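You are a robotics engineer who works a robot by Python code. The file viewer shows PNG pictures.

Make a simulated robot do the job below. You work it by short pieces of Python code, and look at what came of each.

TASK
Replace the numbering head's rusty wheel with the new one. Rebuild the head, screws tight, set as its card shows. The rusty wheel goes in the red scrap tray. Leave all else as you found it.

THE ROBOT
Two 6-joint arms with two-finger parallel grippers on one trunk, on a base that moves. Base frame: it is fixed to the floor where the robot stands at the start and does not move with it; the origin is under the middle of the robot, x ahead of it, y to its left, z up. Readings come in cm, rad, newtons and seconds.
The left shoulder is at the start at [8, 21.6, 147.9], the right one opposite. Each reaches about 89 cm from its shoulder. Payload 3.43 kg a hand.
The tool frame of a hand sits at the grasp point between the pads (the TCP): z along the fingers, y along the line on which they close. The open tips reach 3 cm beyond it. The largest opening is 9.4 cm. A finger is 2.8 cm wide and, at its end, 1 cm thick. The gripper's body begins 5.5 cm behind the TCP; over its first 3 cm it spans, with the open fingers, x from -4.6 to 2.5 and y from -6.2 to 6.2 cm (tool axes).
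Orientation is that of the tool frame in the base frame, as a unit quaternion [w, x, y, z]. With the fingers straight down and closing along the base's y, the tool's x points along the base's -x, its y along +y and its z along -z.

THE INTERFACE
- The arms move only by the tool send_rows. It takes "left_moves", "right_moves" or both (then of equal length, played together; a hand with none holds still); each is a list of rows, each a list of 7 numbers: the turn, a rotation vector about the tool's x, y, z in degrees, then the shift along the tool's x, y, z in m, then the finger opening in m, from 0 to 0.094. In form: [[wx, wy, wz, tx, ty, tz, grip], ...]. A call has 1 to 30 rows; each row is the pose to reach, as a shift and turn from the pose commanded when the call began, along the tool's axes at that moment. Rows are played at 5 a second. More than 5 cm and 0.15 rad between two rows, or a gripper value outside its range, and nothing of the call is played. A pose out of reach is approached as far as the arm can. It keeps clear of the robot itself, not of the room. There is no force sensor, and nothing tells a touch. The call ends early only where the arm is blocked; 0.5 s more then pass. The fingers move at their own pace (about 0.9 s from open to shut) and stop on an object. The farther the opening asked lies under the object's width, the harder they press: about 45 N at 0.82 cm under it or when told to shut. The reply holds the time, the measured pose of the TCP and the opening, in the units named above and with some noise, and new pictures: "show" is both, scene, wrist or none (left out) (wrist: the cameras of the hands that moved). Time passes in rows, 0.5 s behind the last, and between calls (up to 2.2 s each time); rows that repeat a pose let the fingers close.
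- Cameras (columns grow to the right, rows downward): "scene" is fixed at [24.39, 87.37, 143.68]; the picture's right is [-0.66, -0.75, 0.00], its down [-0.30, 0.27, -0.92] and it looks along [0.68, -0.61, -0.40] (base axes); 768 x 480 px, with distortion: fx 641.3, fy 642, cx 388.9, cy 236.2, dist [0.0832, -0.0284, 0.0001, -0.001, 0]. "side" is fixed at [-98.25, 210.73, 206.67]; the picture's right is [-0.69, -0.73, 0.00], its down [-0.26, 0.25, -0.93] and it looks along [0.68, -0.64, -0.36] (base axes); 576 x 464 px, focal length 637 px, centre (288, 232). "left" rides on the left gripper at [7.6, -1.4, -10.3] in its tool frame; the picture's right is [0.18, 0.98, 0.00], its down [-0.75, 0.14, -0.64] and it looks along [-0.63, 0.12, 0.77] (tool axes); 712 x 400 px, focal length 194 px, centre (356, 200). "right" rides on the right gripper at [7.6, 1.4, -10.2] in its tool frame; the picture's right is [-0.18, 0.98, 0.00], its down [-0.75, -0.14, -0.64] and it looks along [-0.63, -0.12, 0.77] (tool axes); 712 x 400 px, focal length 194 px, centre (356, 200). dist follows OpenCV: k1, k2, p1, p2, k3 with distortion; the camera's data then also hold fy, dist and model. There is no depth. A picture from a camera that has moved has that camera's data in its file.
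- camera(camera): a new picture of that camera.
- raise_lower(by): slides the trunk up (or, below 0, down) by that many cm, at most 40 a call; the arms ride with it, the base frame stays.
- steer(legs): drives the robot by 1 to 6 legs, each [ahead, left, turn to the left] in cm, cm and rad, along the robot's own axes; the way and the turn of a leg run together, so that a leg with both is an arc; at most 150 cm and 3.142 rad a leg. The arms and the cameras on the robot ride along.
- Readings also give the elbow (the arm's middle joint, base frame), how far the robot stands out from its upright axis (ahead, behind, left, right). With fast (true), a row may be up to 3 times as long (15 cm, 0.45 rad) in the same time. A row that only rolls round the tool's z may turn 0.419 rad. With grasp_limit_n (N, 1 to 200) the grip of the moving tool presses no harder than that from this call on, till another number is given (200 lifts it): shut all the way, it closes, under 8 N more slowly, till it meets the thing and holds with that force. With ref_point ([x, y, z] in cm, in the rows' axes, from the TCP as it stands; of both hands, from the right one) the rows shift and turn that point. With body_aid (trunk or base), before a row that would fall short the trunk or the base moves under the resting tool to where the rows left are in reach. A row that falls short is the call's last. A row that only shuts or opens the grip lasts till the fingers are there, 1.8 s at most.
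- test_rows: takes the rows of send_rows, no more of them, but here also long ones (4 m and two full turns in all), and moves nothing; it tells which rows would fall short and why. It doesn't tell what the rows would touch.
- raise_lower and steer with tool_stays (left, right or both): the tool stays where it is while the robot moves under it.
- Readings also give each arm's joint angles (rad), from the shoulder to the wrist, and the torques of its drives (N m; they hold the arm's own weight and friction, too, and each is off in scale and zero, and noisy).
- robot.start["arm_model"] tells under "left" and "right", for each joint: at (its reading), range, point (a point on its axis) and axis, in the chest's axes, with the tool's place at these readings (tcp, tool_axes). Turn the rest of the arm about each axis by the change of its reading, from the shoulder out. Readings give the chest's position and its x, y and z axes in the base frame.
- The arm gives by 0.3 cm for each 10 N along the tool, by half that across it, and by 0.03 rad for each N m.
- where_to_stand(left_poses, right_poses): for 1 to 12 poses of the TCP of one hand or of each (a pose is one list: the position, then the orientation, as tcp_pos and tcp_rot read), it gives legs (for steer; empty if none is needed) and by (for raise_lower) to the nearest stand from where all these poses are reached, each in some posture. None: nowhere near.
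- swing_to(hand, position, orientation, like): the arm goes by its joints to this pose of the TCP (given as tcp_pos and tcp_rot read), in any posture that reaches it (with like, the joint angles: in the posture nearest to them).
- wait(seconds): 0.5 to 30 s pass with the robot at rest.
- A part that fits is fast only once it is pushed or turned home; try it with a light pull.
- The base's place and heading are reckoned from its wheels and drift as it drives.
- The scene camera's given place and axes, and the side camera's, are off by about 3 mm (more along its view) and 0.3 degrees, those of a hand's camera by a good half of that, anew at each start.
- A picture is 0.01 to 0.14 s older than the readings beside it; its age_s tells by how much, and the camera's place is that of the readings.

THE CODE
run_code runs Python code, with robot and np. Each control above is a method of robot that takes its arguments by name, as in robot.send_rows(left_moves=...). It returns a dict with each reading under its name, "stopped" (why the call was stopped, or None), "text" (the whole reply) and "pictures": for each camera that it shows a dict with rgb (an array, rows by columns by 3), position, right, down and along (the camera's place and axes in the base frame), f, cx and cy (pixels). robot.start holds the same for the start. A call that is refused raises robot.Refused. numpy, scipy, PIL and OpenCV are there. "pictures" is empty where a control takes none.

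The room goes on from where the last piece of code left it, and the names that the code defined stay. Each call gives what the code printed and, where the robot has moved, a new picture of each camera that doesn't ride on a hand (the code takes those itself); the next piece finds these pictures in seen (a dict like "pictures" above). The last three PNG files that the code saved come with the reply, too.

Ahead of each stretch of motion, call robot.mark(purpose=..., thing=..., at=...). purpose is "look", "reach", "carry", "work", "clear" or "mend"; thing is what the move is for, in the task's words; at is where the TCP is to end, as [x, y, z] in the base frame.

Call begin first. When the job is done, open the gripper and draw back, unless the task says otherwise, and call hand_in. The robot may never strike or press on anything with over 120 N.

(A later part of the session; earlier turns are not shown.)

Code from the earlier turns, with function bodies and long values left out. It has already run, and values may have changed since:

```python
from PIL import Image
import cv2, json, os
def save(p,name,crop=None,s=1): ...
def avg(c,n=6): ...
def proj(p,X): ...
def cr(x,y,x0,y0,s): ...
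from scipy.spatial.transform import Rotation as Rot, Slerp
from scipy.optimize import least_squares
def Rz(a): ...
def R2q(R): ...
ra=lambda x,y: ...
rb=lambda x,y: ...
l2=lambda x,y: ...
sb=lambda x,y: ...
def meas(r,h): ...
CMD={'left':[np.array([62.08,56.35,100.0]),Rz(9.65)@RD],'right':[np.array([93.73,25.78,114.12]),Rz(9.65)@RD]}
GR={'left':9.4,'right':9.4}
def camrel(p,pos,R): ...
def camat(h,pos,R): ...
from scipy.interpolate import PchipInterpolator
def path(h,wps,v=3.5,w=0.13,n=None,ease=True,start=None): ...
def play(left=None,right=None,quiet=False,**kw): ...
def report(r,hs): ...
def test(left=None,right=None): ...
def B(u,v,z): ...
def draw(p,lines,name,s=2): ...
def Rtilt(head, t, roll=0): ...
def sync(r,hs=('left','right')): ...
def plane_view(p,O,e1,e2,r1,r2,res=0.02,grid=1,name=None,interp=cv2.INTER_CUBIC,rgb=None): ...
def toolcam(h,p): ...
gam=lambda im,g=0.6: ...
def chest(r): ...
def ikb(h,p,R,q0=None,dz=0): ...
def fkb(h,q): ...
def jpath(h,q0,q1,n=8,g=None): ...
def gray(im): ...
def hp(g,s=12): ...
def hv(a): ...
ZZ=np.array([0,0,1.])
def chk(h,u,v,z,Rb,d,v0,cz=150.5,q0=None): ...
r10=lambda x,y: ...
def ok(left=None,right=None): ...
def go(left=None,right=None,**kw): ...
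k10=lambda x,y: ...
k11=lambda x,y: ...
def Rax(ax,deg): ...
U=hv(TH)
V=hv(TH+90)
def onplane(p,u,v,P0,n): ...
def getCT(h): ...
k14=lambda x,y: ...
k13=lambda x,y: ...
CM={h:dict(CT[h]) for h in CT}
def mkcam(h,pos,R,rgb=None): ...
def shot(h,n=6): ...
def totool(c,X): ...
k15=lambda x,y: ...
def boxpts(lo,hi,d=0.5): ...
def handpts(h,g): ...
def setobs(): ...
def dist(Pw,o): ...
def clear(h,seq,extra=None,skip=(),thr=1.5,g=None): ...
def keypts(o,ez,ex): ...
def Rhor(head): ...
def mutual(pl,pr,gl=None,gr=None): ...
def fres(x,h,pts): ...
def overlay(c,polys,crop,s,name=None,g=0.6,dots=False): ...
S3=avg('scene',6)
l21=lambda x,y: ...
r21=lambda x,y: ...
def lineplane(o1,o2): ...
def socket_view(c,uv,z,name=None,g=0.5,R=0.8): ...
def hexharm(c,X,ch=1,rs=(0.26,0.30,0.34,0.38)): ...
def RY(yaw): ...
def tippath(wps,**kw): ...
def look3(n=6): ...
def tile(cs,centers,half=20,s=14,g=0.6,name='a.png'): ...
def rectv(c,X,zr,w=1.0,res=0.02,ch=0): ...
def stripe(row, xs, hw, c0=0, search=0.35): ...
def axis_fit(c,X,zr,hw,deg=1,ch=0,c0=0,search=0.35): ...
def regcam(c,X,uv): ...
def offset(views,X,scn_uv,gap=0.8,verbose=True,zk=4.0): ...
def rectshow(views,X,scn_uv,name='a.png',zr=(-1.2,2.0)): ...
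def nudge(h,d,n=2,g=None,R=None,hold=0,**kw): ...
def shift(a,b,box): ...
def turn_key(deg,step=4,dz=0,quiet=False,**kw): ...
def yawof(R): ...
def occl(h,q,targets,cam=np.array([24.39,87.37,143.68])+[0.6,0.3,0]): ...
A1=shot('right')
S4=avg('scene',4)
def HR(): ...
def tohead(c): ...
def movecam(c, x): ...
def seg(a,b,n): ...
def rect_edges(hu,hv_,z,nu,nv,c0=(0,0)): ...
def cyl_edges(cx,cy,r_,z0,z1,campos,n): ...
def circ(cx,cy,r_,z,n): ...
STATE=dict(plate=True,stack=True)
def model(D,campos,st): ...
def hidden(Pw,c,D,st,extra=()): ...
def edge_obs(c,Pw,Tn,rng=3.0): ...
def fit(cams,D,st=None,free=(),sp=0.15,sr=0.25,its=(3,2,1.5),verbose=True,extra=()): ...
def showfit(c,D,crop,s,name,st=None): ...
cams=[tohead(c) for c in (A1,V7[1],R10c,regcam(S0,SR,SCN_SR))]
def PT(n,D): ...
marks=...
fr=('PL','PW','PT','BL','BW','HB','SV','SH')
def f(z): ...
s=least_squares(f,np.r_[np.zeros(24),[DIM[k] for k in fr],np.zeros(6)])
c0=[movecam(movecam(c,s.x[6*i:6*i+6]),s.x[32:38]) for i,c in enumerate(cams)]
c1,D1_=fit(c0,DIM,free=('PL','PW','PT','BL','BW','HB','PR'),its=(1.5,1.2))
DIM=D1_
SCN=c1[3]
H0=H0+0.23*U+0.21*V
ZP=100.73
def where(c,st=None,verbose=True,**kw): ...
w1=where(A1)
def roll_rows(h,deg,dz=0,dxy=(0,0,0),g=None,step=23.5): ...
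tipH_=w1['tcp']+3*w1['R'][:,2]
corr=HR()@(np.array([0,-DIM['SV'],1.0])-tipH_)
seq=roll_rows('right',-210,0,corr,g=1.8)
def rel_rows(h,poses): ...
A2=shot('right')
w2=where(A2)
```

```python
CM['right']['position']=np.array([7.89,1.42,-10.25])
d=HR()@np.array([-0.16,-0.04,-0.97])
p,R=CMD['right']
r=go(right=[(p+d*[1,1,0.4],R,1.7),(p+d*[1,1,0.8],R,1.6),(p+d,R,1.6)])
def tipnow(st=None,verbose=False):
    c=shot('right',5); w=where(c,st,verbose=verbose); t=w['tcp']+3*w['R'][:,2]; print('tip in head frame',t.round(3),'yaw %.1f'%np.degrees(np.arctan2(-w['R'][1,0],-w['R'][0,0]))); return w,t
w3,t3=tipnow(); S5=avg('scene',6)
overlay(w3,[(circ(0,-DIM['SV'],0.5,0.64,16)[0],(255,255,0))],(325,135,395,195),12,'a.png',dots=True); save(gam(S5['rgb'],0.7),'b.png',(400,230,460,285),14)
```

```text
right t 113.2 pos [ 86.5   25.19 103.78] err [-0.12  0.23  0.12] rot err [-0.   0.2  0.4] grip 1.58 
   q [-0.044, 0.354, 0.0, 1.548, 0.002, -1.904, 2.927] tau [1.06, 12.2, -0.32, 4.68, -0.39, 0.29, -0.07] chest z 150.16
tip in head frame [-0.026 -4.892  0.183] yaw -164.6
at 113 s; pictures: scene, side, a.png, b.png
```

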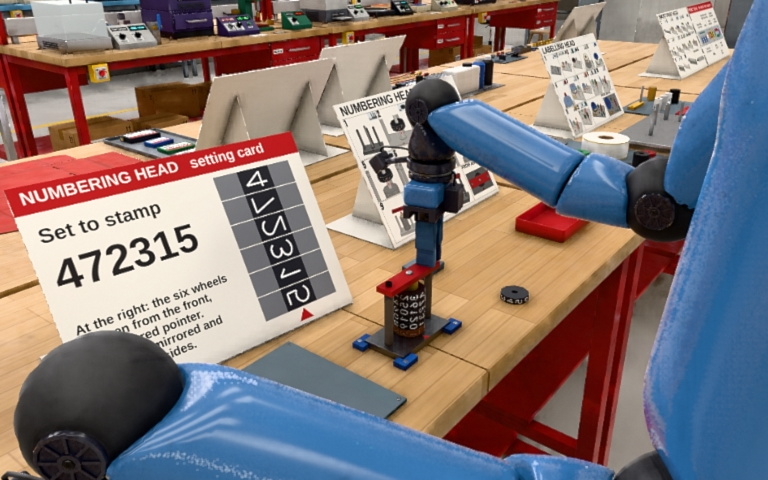

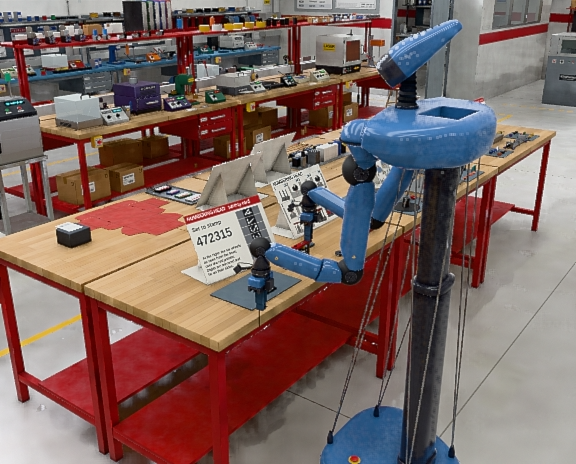

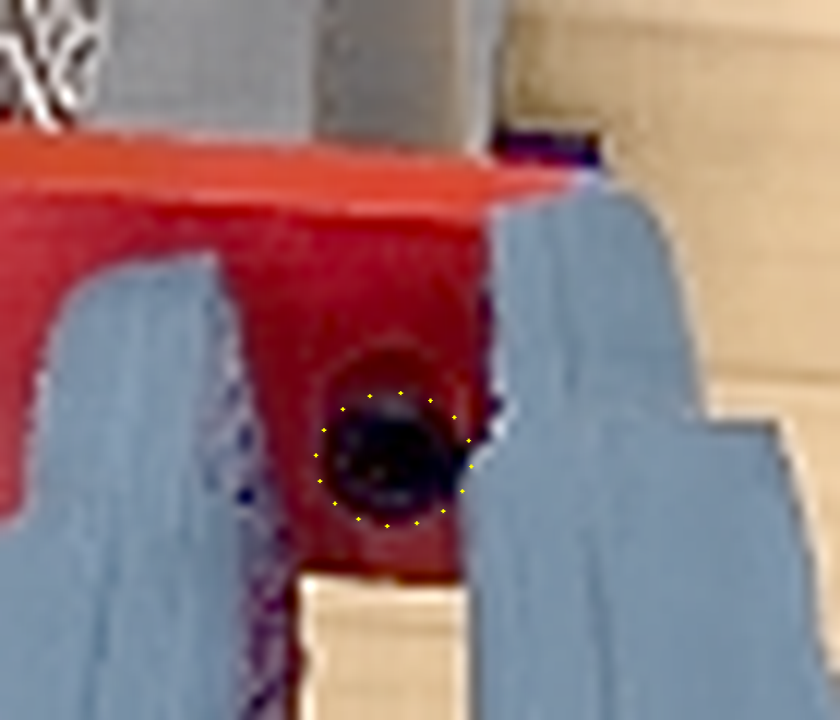

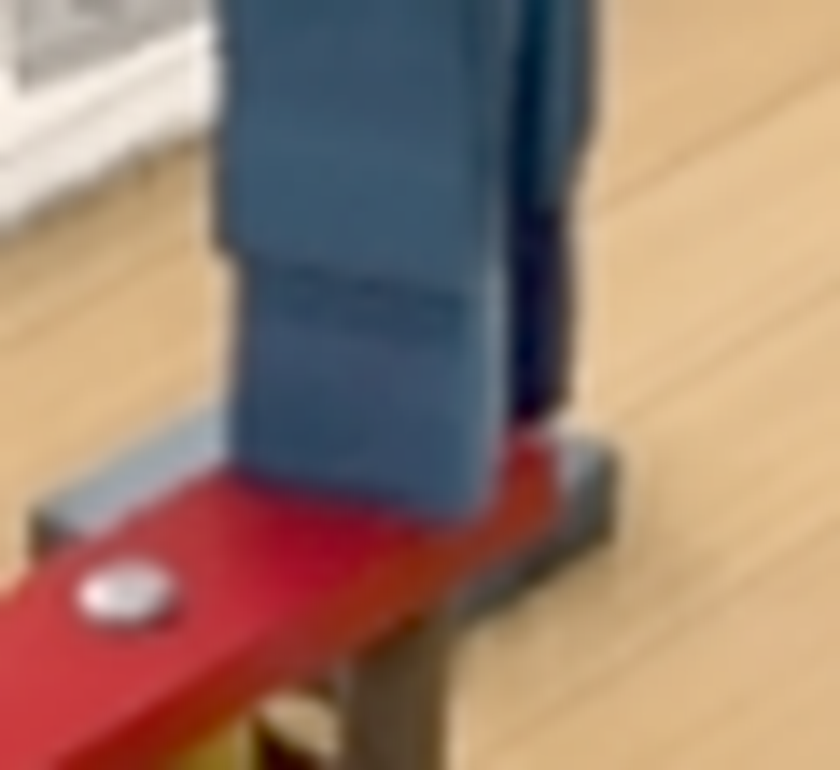

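```python
robot.mark(purpose="work",thing="right screw",at=[float(x) for x in CMD['right'][0].round(1)])
p,R=CMD['right']; p=p+HR()@np.array([0.02,-0.03,0.02])
r=go(right=[(p,R,1.6),(p,R,0.55),(p,R,0.55)])
wa,ta=tipnow()
r=go(right=roll_rows('right',168,0.05))
wb,tb=tipnow(); Sb=avg('scene',4)
r=go(right=roll_rows('right',168,0.05))
wc,tc_=tipnow(); Sc=avg('scene',4)
print('head',shift(S4,Sb,(376,285,420,330)),shift(S4,Sc,(376,285,420,330)))
ims=[overlay(w,[(circ(0,-DIM['SV'],0.5,0.64,16)[0],(255,255,0))],(335,135,385,195),10,None,g=0.5,dots=True) for w in (wa,wb,wc)]
Image.fromarray(np.hstack(ims)).save('a.png')
```

```text
right t 114.1 pos [ 86.53  25.18 103.78] err [-0.12  0.25  0.1 ] rot err [0.2 0.1 0.3] grip 0.9 
   q [-0.044, 0.354, 0.0, 1.546, 0.003, -1.904, 2.927] tau [0.95, 12.84, 0.07, 4.87, -0.51, 0.52, -0.06] chest z 150.15
tip in head frame [-0.019 -4.927  0.181] yaw -164.8
right t 116.1 pos [ 86.51  25.18 103.82] err [-0.14  0.25  0.09] rot err [ 0.  -0.2  0.6] grip 0.9 
   q [-0.045, 0.353, 0.0, 1.552, 0.0, -1.902, -0.007] tau [1.19, 13.68, -0.35, 5.17, -0.38, 0.54, -0.08] chest z 150.15
tip in head frame [-0.038 -4.974  0.213] yaw 3.5
right t 118.1 pos [ 86.51  25.04 103.98] err [-0.14  0.11  0.2 ] rot err [0.1 0.2 0.6] grip 0.9 
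   q [-0.042, 0.354, 0.0, 1.552, 0.003, -1.906, -2.941] tau [1.86, 11.91, -0.18, 4.8, -0.61, 0.4, -0.13] chest z 150.15
tip in head frame [-0.273 -4.983  0.517] yaw 171.5
head (array([ 0.02, -0.02], dtype=float32), 1.0) (array([ 0.02, -0.02], dtype=float32), 1.0)
at 118 s; pictures: scene, side, a.png
```

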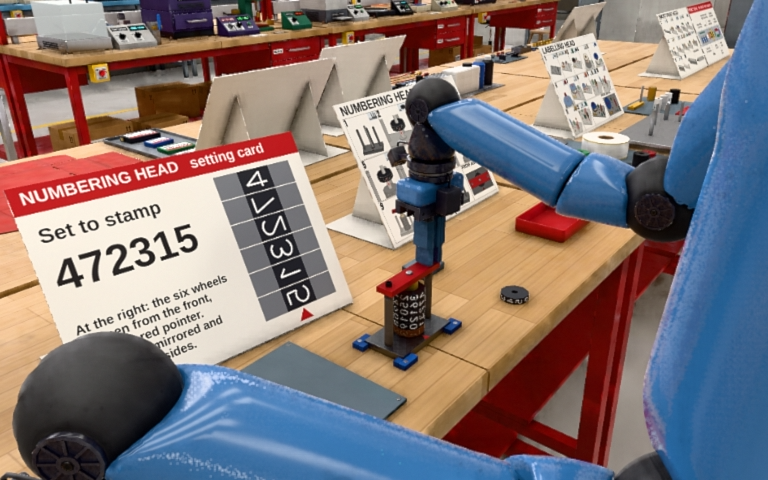

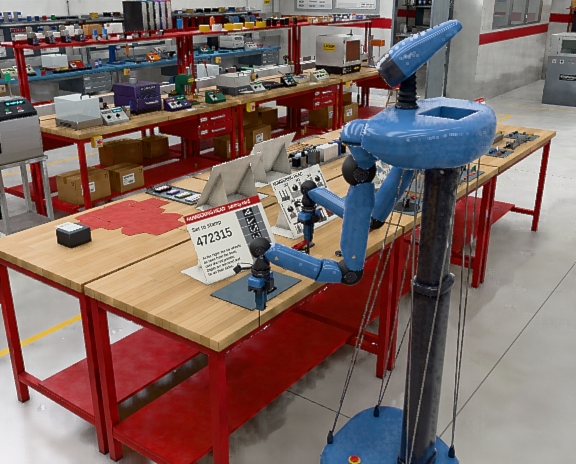

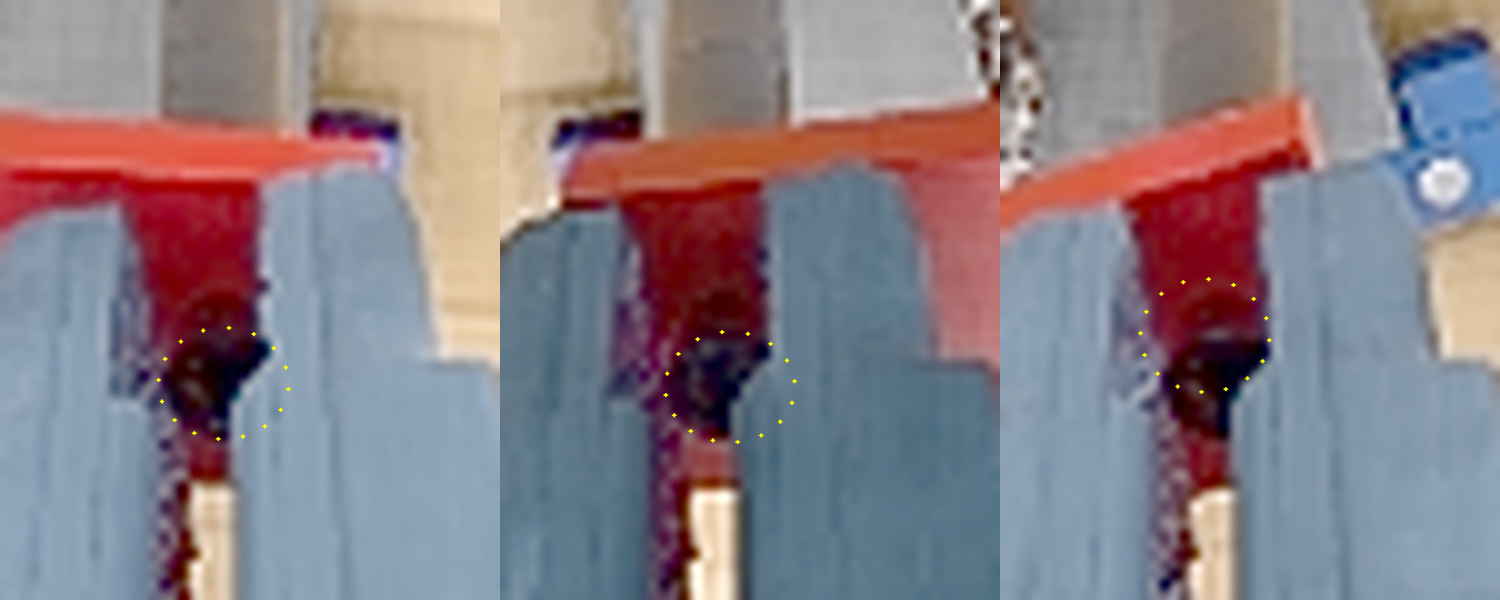

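```python
def inliers(cc,st):
    Pw,Tn=model(DIM,cc['position'],st); q,nr,good=edge_obs(cc,Pw,Tn,1.5); good&=~hidden(Pw,cc,DIM,st); e=((proj(cc,Pw)-q)*nr).sum(1)[good]; return float(np.exp(-(e/0.4)**2).sum())
def where(c,st=None,verbose=True,**kw):
    st=st or STATE; ch=tohead(c); Pw,Tn=model(DIM,ch['position'],st); vis=~hidden(Pw,ch,DIM,st); Pw,Tn=Pw[vis],Tn[vis]
    img=cv2.GaussianBlur(c['rgb'].astype(np.float32),(0,0),0.9); gx=cv2.Sobel(img,-1,1,0)/8; gy=cv2.Sobel(img,-1,0,1)/8
    cand=[]
    for x in np.stack(np.meshgrid(*[np.arange(-0.4,0.41,0.08)]*2,np.arange(-0.32,0.33,0.08),indexing='ij'),-1).reshape(-1,3):
        uv=proj(ch,Pw-x); t=proj(ch,Pw-x+0.02*Tn)-uv; t/=np.linalg.norm(t,axis=1)[:,None]+1e-9; uv=uv.astype(np.float32)[None]
        g=np.linalg.norm(-t[:,1:]*cv2.remap(gx,uv[...,0],uv[...,1],1)[0]+t[:,:1]*cv2.remap(gy,uv[...,0],uv[...,1],1)[0],axis=1)
        cand.append((np.sqrt(g).mean(),x))
    cand.sort(key=lambda a:-a[0]); best=None; tried=[]
    for sc,x in cand[:40]:
        if any(np.linalg.norm(x-y)<0.15 for y in tried): continue
        tried.append(x)
        cc=fit([movecam(ch,np.r_[x,0,0,0])],DIM,st,its=(2,1.3,1.2),verbose=False,**kw)[0][0]; n=inliers(cc,st)
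        if best is None or n>best[0]: best=(n,cc)
        if len(tried)>=3: break
    cc=best[1]; cc['n']=best[0]
    if verbose: print('inliers %.0f of %d'%(best[0],len(Pw)),'corr',(cc['position']-ch['position']).round(2),'tcp',cc['tcp'].round(3) if 'tcp' in cc else '')
    return cc
def fromhead(w):
    R=HR(); O=H0+ZP*ZZ; d=dict(w); d['position']=O+R@w['position']
    for k in ('right','down','along'): d[k]=R@w[k]
    d['tcp']=O+R@w['tcp']; d['R']=R@w['R']; return d
p,R=CMD['right']
r=go(right=[(p,R,1.55)]+roll_rows('right',-336,0,g=1.55))
w4,t4=tipnow(verbose=True)
def screw_h(w,sv):
    # height of the head's top: best match of a ring (bright) round a dark socket
    img=w['rgb'][...,1].astype(np.float32); out=[]
    for z in np.arange(0.4,2.0,0.02):
        def ring(r_):
            uv=proj(w,circ(0,sv,r_,z,36)[0]).astype(np.float32)[None]; return cv2.remap(img,uv[...,0],uv[...,1],cv2.INTER_CUBIC)[0]
        out.append((np.clip(ring(0.39)-0.5*ring(0.2)-0.5*ring(0.1),-20,25).mean(),z))
    return round(max(out)[1],2),round(float(max(out)[0]),1)
print(screw_h(w3,-DIM['SV']),screw_h(w4,-DIM['SV']),'left',screw_h(w3,DIM['SV']),screw_h(w4,DIM['SV']))
ims=[overlay(w,[(circ(0,-DIM['SV'],0.5,0.64,16)[0],(255,255,0))],(335,135,385,195),12,None,g=0.4,dots=True) for w in (w3,w4)]
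Image.fromarray(np.hstack(ims)).save('a.png')
```

```text
right t 122.0 pos [ 86.62  24.98 103.87] err [-0.03  0.05  0.09] rot err [ 0.4  0.2 -0. ] grip 1.51 
   q [-0.04, 0.353, 0.0, 1.553, 0.007, -1.906, 2.932] tau [0.72, 13.96, 0.24, 5.01, -0.15, 0.18, -0.03] chest z 150.18
inliers 88 of 157 corr [0.25 0.04 0.17] tcp [ 0.046 -5.056  3.305]
tip in head frame [ 0.045 -5.021  0.305] yaw -164.8
(np.float64(1.84), 10.3) (np.float64(1.98), 12.6) left (np.float64(0.6), 18.7) (np.float64(0.64), 20.1)
at 122 s; pictures: scene, side, a.png
```

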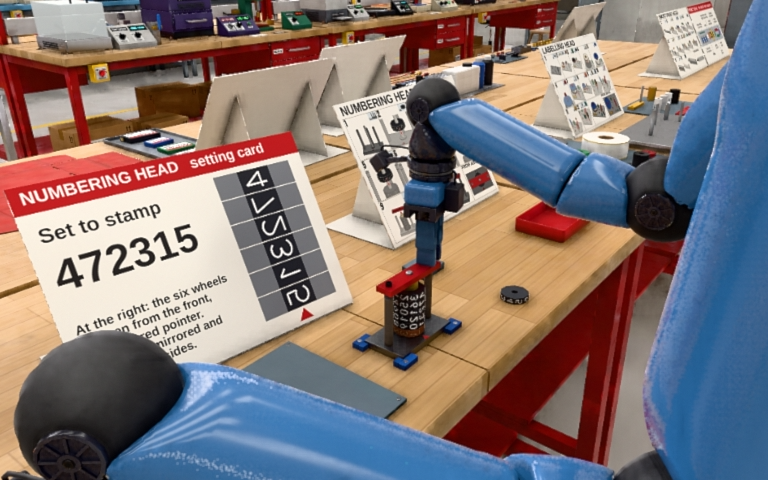

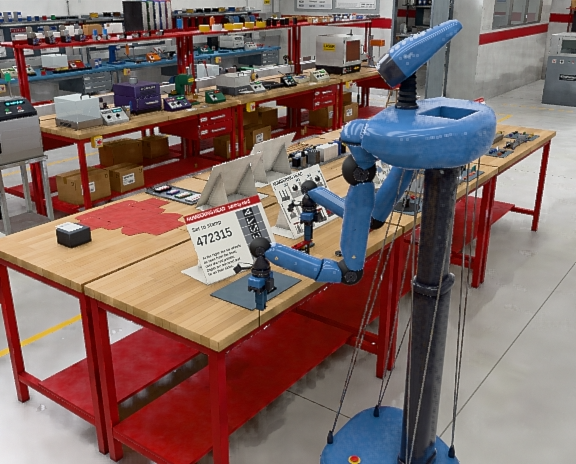

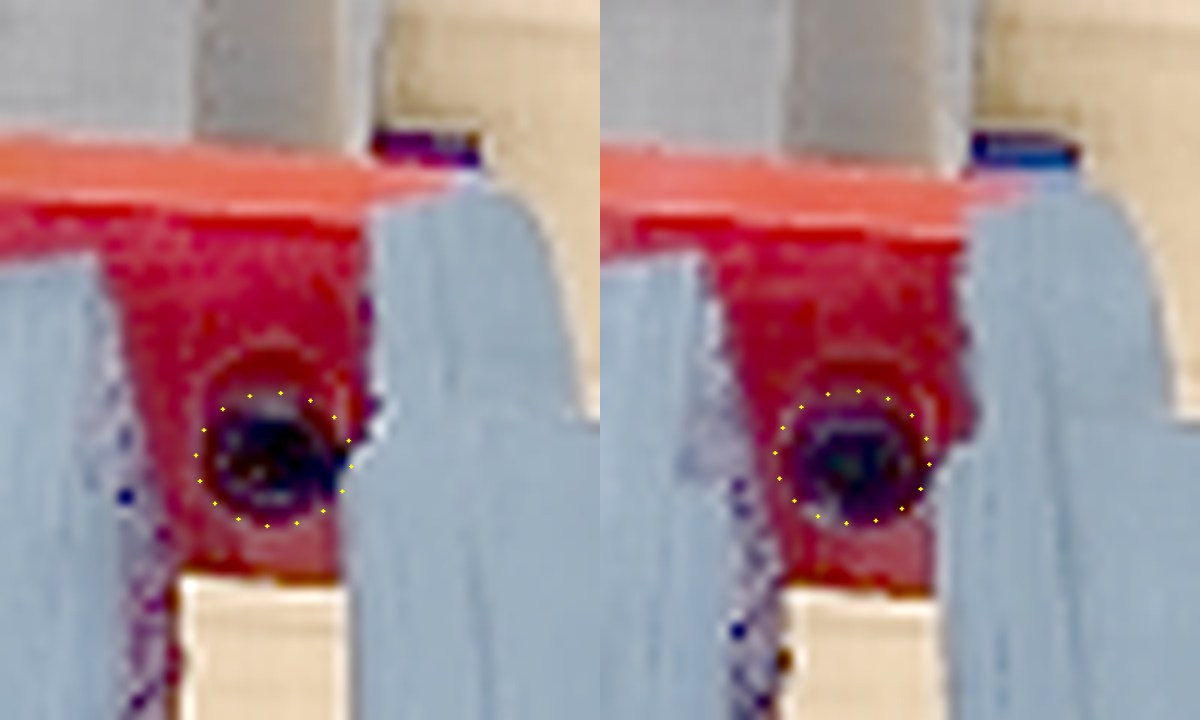

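```python
def stroke(deg,dz,shift_=(0,0,0),g=0.55,**kw):
    p,R=CMD['right']; p=p+HR()@np.array(shift_,float)
    pre=[(p,R,GR['right'])] if np.any(shift_) else []
    seq=pre+[(p,R,g)]
    n=int(np.ceil(abs(deg)/23.5)); seq+=[(p+dz*s*ZZ,R@Rz(-deg*s),g) for s in np.linspace(0,1,n+1)[1:]]
    r=go(right=seq,quiet=True,**kw); print('stroke t',r['time_s'],'z %.2f'%r['right_tcp_pos'][2],'grip',r['right_gripper_width'],'q7',r['right_joint angles'][6],'tau',r['right_joint torques'],'roll err %.1f'%np.degrees(Rot.from_matrix(meas(r,'right')[1]@CMD['right'][1].T).as_rotvec()[2])); return r
def rewind(deg,g=1.55,dz=0):
    p,R=CMD['right']; pre=[(p,R,g)] if GR['right']!=g else []
    r=go(right=pre+roll_rows('right',deg,dz,g=g),quiet=True); return r
stroke(336,0.095,(-0.03,0.08,0)); rewind(-336); stroke(336,0.095); rewind(-47)
Sd=avg('scene',6); w5,t5=tipnow()
def scn_side(Ss,sv,name='a.png',zr=(-1.2,2.2)):
    ims=[]
    for S_ in Ss:
        c=dict(SCN); X=np.array([0,sv,0.]); d=X-c['position']; d[2]=0; d/=np.linalg.norm(d)
        ims.append(plane_view(c,X,np.cross(d,ZZ),-ZZ,(-1.5,1.5),(-zr[1],-zr[0]),0.006,grid=0.5,rgb=gam(S_['rgb'],0.55)))
    Image.fromarray(np.hstack(ims)).save(name)
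scn_side([S3,S4,Sd],-DIM['SV'])
```

```text
stroke t 126.0 z 103.90 grip 0.86 q7 -2.937 tau [0.83, 14.07, -0.31, 5.52, 0.14, 0.37, 0.03] roll err 0.4
stroke t 134.1 z 104.00 grip 0.9 q7 -2.941 tau [-0.56, 14.22, -0.17, 5.77, -0.11, 0.25, -0.12] roll err 0.6
tip in head frame [-0.057 -4.975  0.624] yaw 124.2
at 136 s; pictures: scene, side, a.png
```

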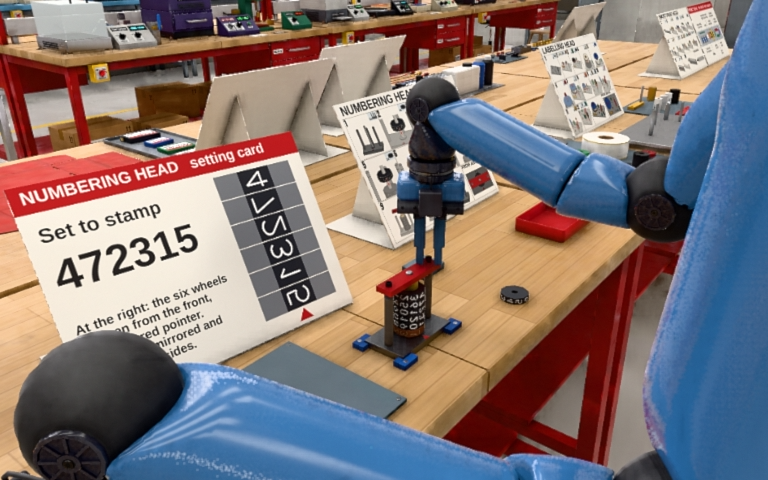

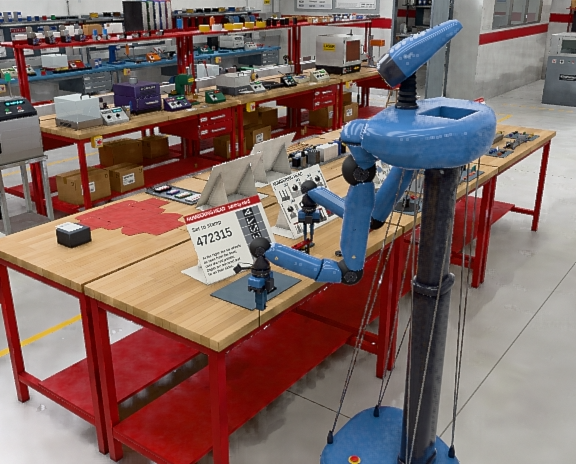

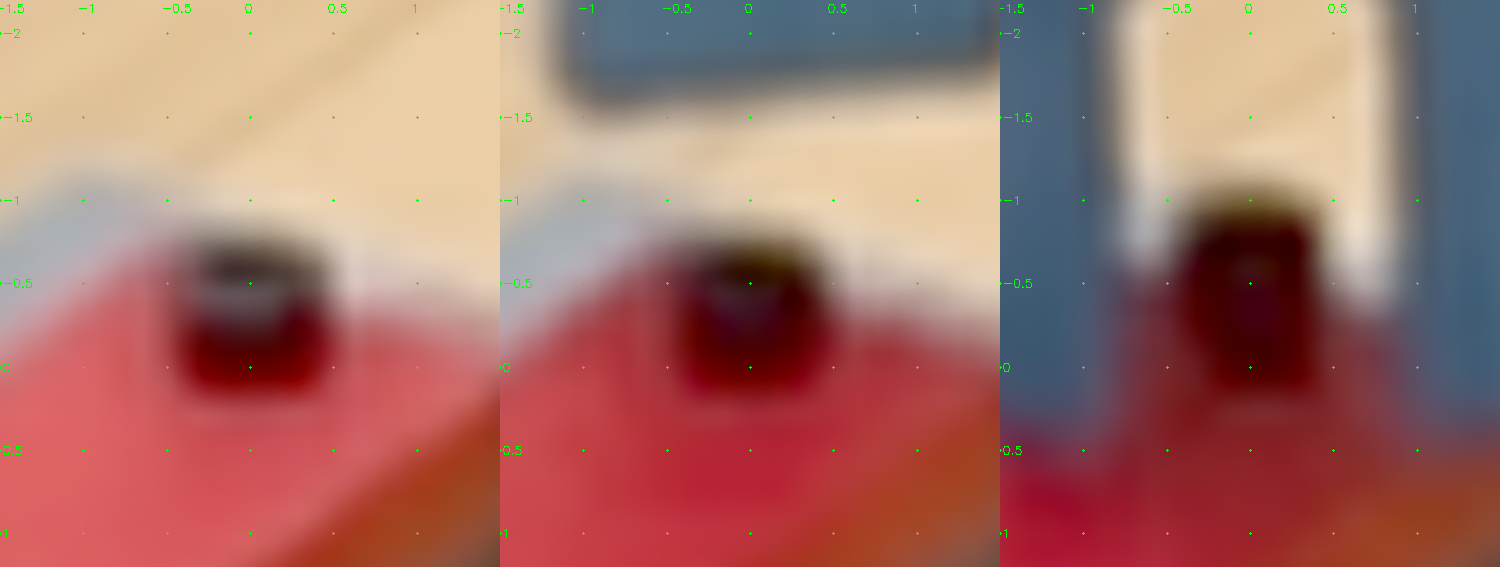

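```python
def fingerpolys(w,g=None,col=(0,255,0)):
    g=(w['grip'] if g is None else g)/2; out=[]
    for s in (1,-1):
        for pts_ in ([[1.4,g,0.4],[1.4,g,3],[1.4,g+1,3],[1.4,g+1,0.4]],[[-1.4,g,0.4],[-1.4,g,3],[-1.4,g+1,3],[-1.4,g+1,0.4]],[[1.4,g,3],[-1.4,g,3]],[[1.4,g+1,3],[-1.4,g+1,3]]):
            out.append((w['tcp']+(np.array(pts_)*[1,s,1])@w['R'].T,col))
    return out
def scn(S_): c=dict(SCN); c['rgb']=S_['rgb']; return c
wA=where(mkcam('right',A1['tcp'],A1['R'],A1['rgb'])|{'grip':1.88})
Image.fromarray(np.hstack([overlay(scn(Sd),fingerpolys(w5),(408,235,452,280),16,g=0.5),overlay(scn(S4),fingerpolys(wA),(408,225,452,270),16,g=0.5)])).save('a.png')
showfit(w5,DIM,(250,60,450,215),6,'b.png');
```

```text
inliers 100 of 124 corr [0.11 0.07 0.12] tcp [ 5.000e-03 -4.830e+00  5.612e+00]
at 136 s; pictures: a.png, b.png
```

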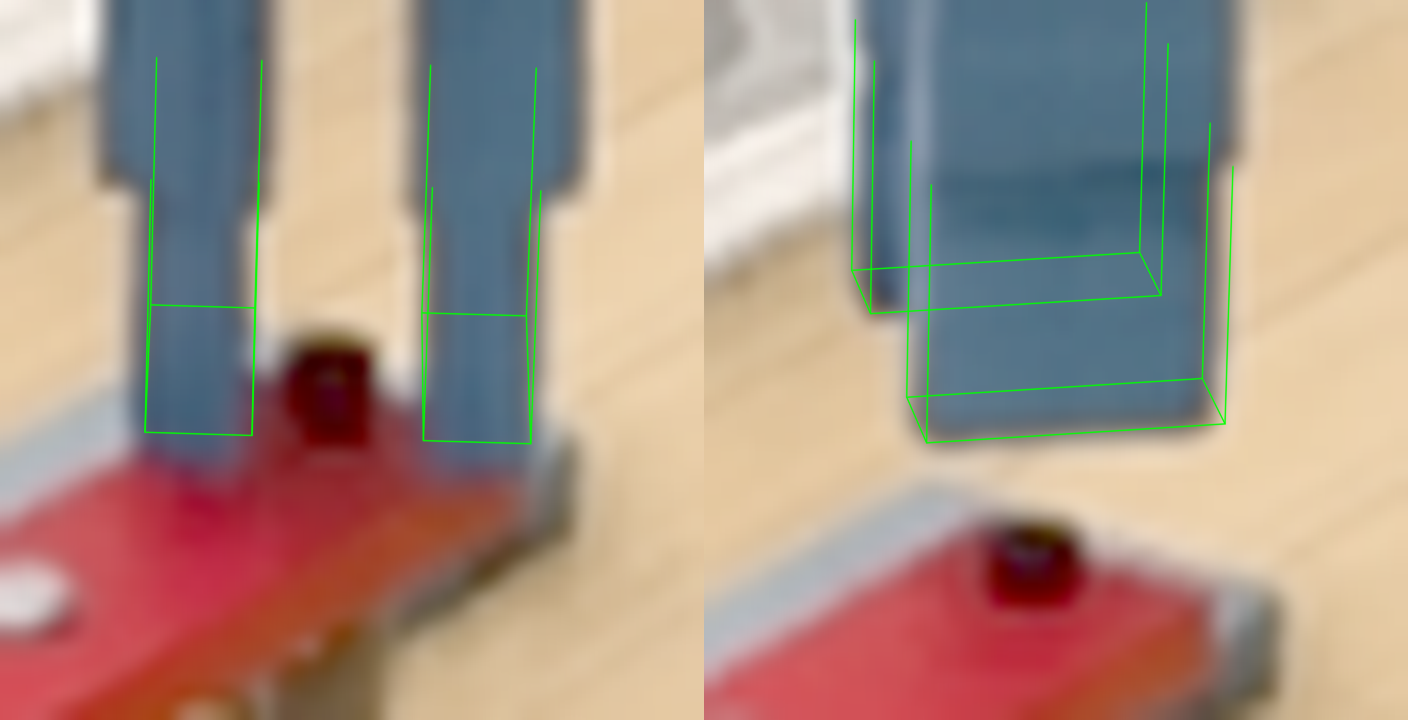

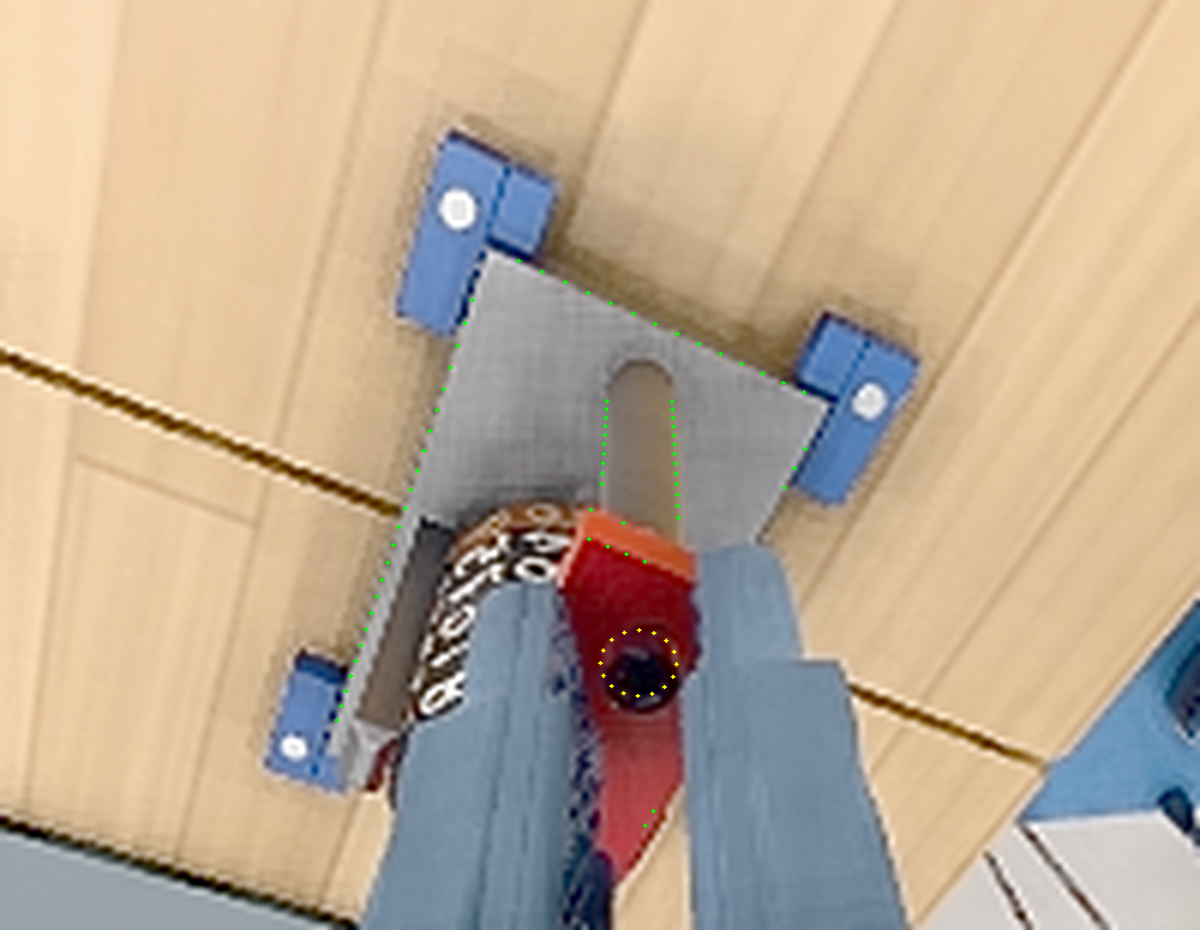

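```python
def top_edge(S_,sv,zr=(0.3,2.6)):
    c=scn(S_); im,xs,zs,e=rectv(c,[0,sv,0],zr,0.14); prof=im.mean(1)
    lo=prof[:14].min(); k0=int(prof[:14].argmin()); 
    hi=np.percentile(prof[k0:],85); th=0.5*(lo+hi)
    k=k0+np.where(prof[k0:]>th)[0][0]; return round(float(zs[k-1]+0.05*(th-prof[k-1])/(prof[k]-prof[k-1])),3),round(float(hi-lo))
print([top_edge(S_,-DIM['SV']) for S_ in (S3,S4,Sd)])
base_h=top_edge(S3,-DIM['SV'])[0]
turns=(130+3*336)/360; HS=[]
rewind(-289)
for i in range(2):
    stroke(289,0.08+0.13); turns+=289/360
    S_=avg('scene',6); HS.append(S_); h=top_edge(S_,-DIM['SV']); print('turns %.2f expected %.2f measured %.2f'%(turns,turns*0.1,h[0]-base_h),h)
    if h[0]-base_h>turns*0.1+0.05 or i==1: break
    r=go(right=roll_rows('right',47,-0.13+0.013),quiet=True); turns+=47/360; rewind(-336)
scn_side([Sd]+HS,-DIM['SV'])
```

```text
[(0.811, 181), (0.807, 173), (1.069, 193)]
stroke t 142.4 z 104.05 grip 0.88 q7 -2.117 tau [0.35, 14.51, 0.08, 6.52, 0.04, 0.26, -0.04] roll err 0.3
turns 3.96 expected 0.40 measured 0.33 (1.138, 195)
stroke t 151.0 z 104.14 grip 0.83 q7 -2.121 tau [1.64, 14.53, -0.23, 5.72, -0.89, 0.26, -0.08] roll err 0.5
turns 4.90 expected 0.49 measured 0.41 (1.22, 200)
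at 151 s; pictures: scene, side, a.png
```

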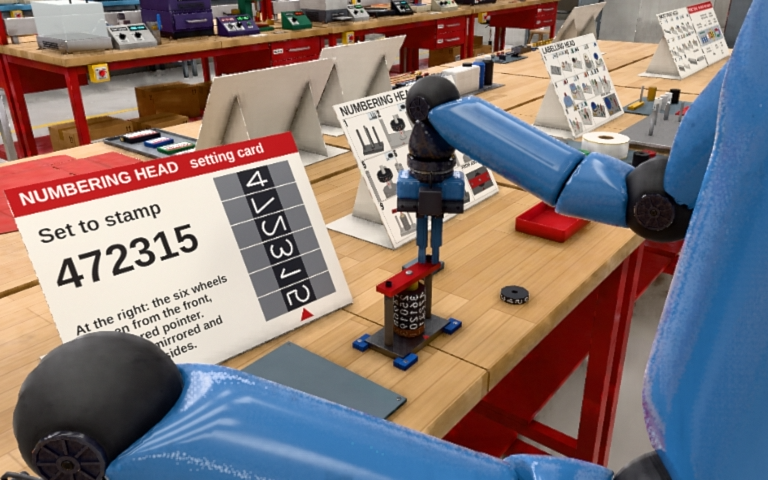

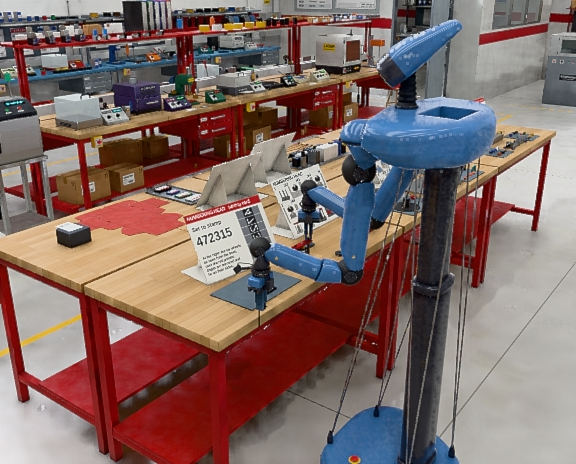

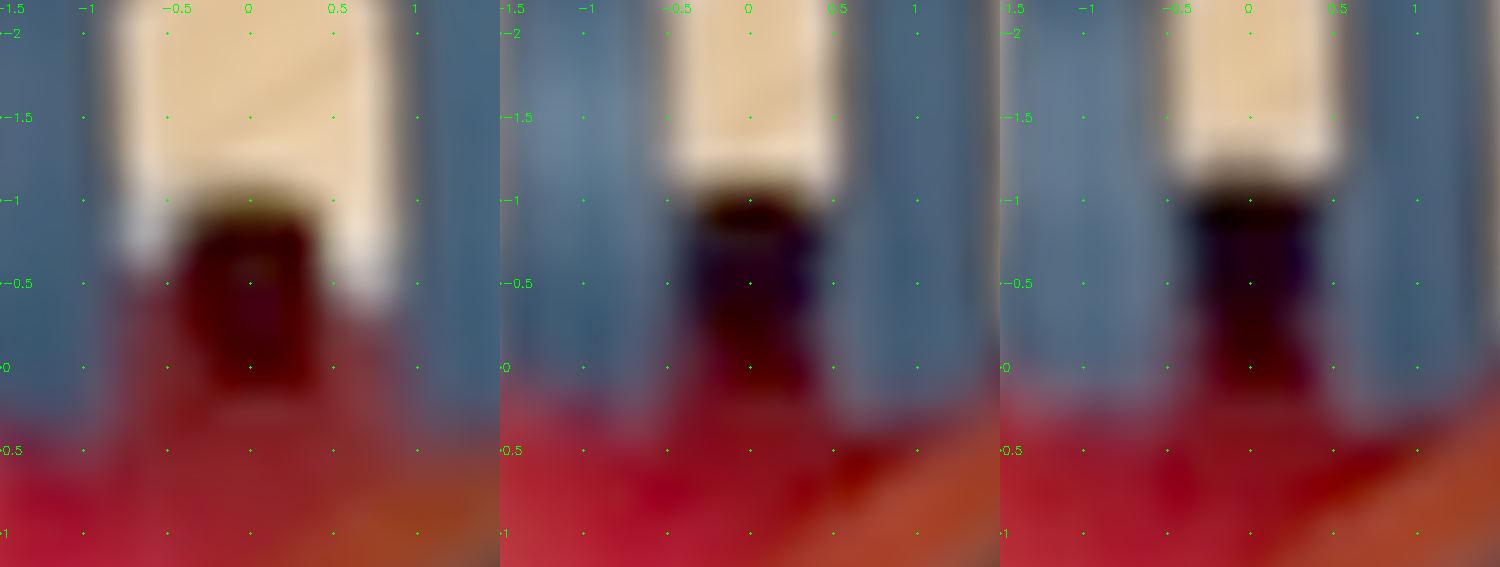

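```python
HS=[]
for i in range(4):
    r=go(right=roll_rows('right',47,-0.13-(0.05 if i==0 else 0)),quiet=True); turns+=47/360; rewind(-336)
    stroke(289,0.075+0.13); turns+=289/360
    S_=avg('scene',6); HS.append(S_); h=top_edge(S_,-DIM['SV'],(0.5,2.9)); ex_=0.087*turns-0.018
    print('turns %.2f expected %.2f measured %.2f'%(turns,ex_,h[0]-base_h),h,'head',shift(S4,S_,(376,285,420,330))[0])
    if abs(h[0]-base_h-ex_)>0.055: break
scn_side(HS[-3:],-DIM['SV'])
```

```text
stroke t 159.9 z 104.37 grip 0.9 q7 -2.114 tau [-0.23, 13.89, 0.04, 6.05, -0.2, 0.21, -0.02] roll err 0.3
turns 5.83 expected 0.49 measured 0.64 (1.452, 192) head [-0.01 -0.02]
at 160 s; pictures: scene, side, a.png
```

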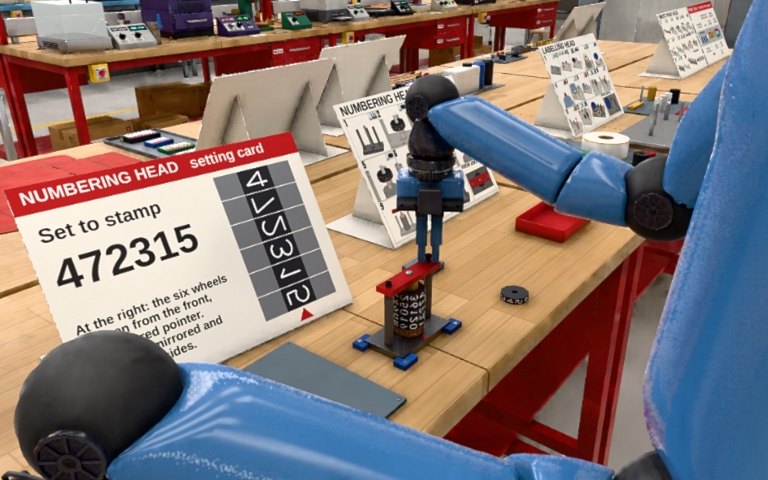

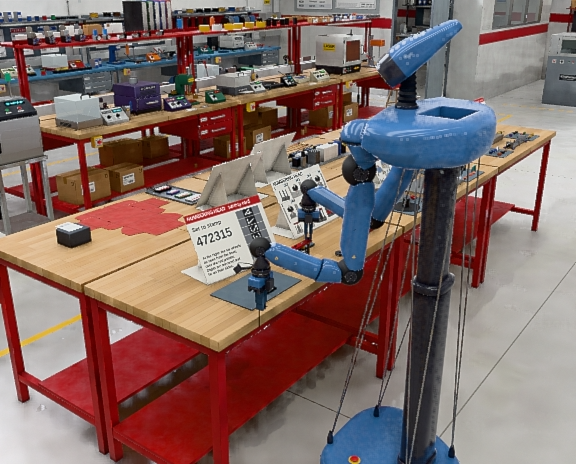

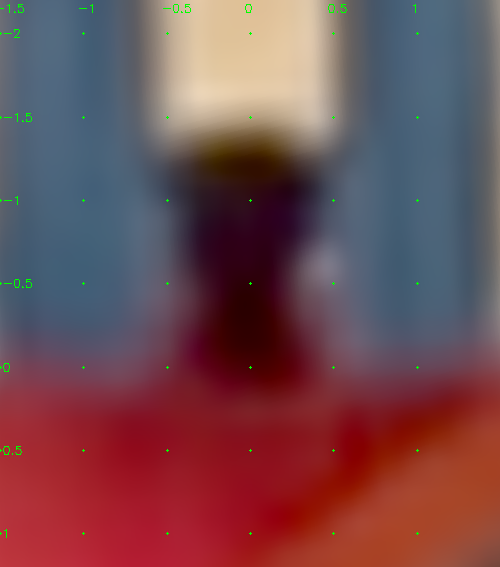

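```python
SCR={'R':dict(p=CMD['right'][0].copy(),R=CMD['right'][1].copy(),rise=0.64)}
p,R=CMD['right']; print(p,yawof(R))
p1=p-0.17*ZZ
pLs=np.array([p[0],p[1],103.75])+2*DIM['SV']*V
print(ikb('right',pLs,RY(-150),[0,0.4,0,1.4,0,-1.8,2.8]),ikb('right',p1,RY(124),[0,0.4,0,1.4,0,-1.8,-2]))
def yawpath(h,wps,v=2.0,step=23.0):
    # waypoints (pos, yaw change from now in deg, grip); pure rolls about the tool axis
    p,R=CMD[h]; Ps=[p]+[np.array(w[0]) for w in wps]; Ys=[0]+[w[1] for w in wps]; Gs=[GR[h]]+[w[2] for w in wps]
    s=np.cumsum([0]+[max(np.linalg.norm(Ps[i+1]-Ps[i])/(wps[i][3] if len(wps[i])>3 else v),abs(Ys[i+1]-Ys[i])/step,0.5) for i in range(len(wps))])
    N=int(np.ceil(s[-1])); Pi=PchipInterpolator(s,np.array(Ps))
    return [(Pi(t),R@Rz(-np.interp(t,s,Ys)),float(np.interp(t,s,Gs))) for t in np.linspace(0,s[-1],N+1)[1:]]
robot.mark(purpose="clear",thing="right screw",at=[float(x) for x in p1.round(1)])
r=go(right=[(p1,R,0.55),(p1,R,0.55),(p1,R,1.6)],quiet=True)
S6=avg('scene',6); print('rests at',top_edge(S6,-DIM['SV'],(0.5,2.9))[0]-base_h)
zt=105.35
seq=yawpath('right',[(np.r_[p1[:2],zt],-46,1.7),(np.r_[pLs[:2],zt],-230,1.7),(pLs,-277,1.6,0.6)]); print(len(seq))
robot.mark(purpose="reach",thing="left screw",at=[float(x) for x in pLs.round(1)])
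r=go(right=seq)
w6,t6=tipnow(verbose=True); S7=avg('scene',6)
showfit(w6,DIM,(250,60,450,215),6,'a.png'); overlay(scn(S7),fingerpolys(w6),(368,245,452,300),14,'b.png',g=0.5);
```

```text
[ 86.60221114  25.00786743 104.29844244] 124.00231504341656
(array([-0.249,  0.398,  0.   ,  1.476, -0.   , -1.874,  2.876]), 0.0) (array([-0.046,  0.357,  0.   ,  1.551, -0.   , -1.908, -2.109]), 0.0)
rests at 0.475
13
Traceback (most recent call last):
  File "code76", line 19, in <module>
    r=go(right=seq)
  File "code32", line 12, in go
    r=play(left,right,**kw)
  File "code12", line 41, in play
    r=robot.send_rows(**args,show='none',**kw); LAST.update(r)
Refused: row 1 steps farther than a row can; nothing moved
at 161 s; pictures: scene, side
```

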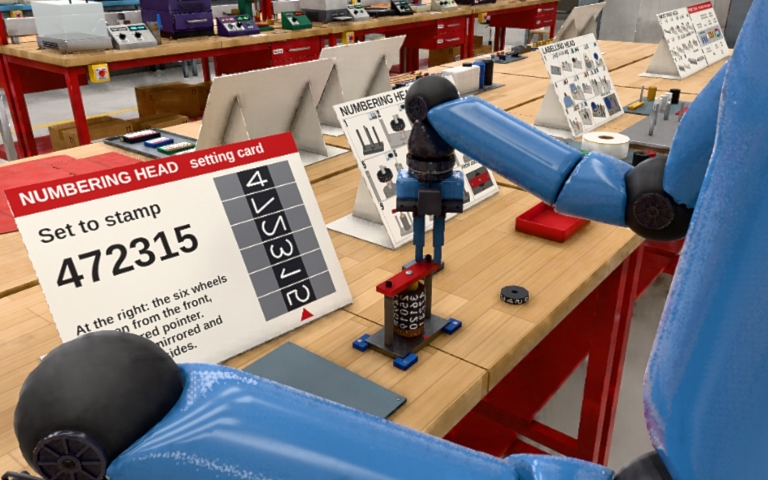

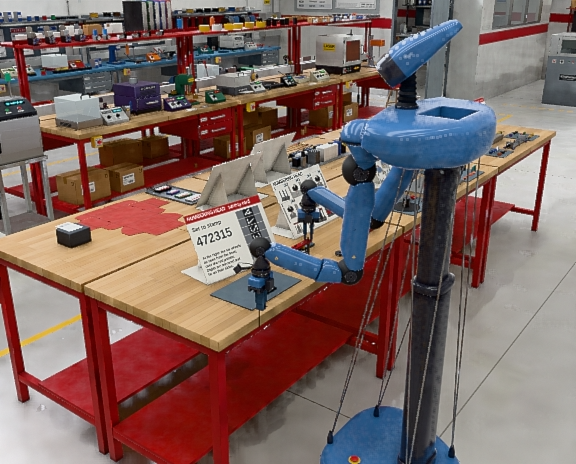

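```python
zt=105.65
seq=yawpath('right',[(np.r_[p1[:2],zt-0.3],-46,1.7),(np.r_[p1[:2],zt],-69,1.7),(np.r_[pLs[:2],zt],-230,1.7),(np.r_[pLs[:2],zt-0.25],-255,1.7),(pLs+0.5*ZZ,-277,1.6,0.7)]); seq.append((pLs,seq[-1][1],1.6)); print(len(seq))
r=go(right=seq,fast=True)
w6,t6=tipnow(verbose=True); S7=avg('scene',6)
showfit(w6,DIM,(250,60,450,215),6,'a.png'); overlay(scn(S7),fingerpolys(w6),(368,245,452,300),14,'b.png',g=0.5);
```

```text
14
right t 164.1 pos [ 84.61  34.77 103.89] err [-0.15  0.08  0.14] rot err [-0.   0.   0.3] grip 1.6 
   q [-0.25, 0.393, 0.0, 1.492, 0.0, -1.885, 2.925] tau [0.28, 14.8, -0.45, 6.06, -0.09, 0.32, -0.09] chest z 150.25
inliers 79 of 141 corr [0.31 0.19 0.08] tcp [-0.059  5.072  3.256]
tip in head frame [-0.067  5.075  0.256] yaw -152.5
at 164 s; pictures: scene, side, a.png, b.png
```

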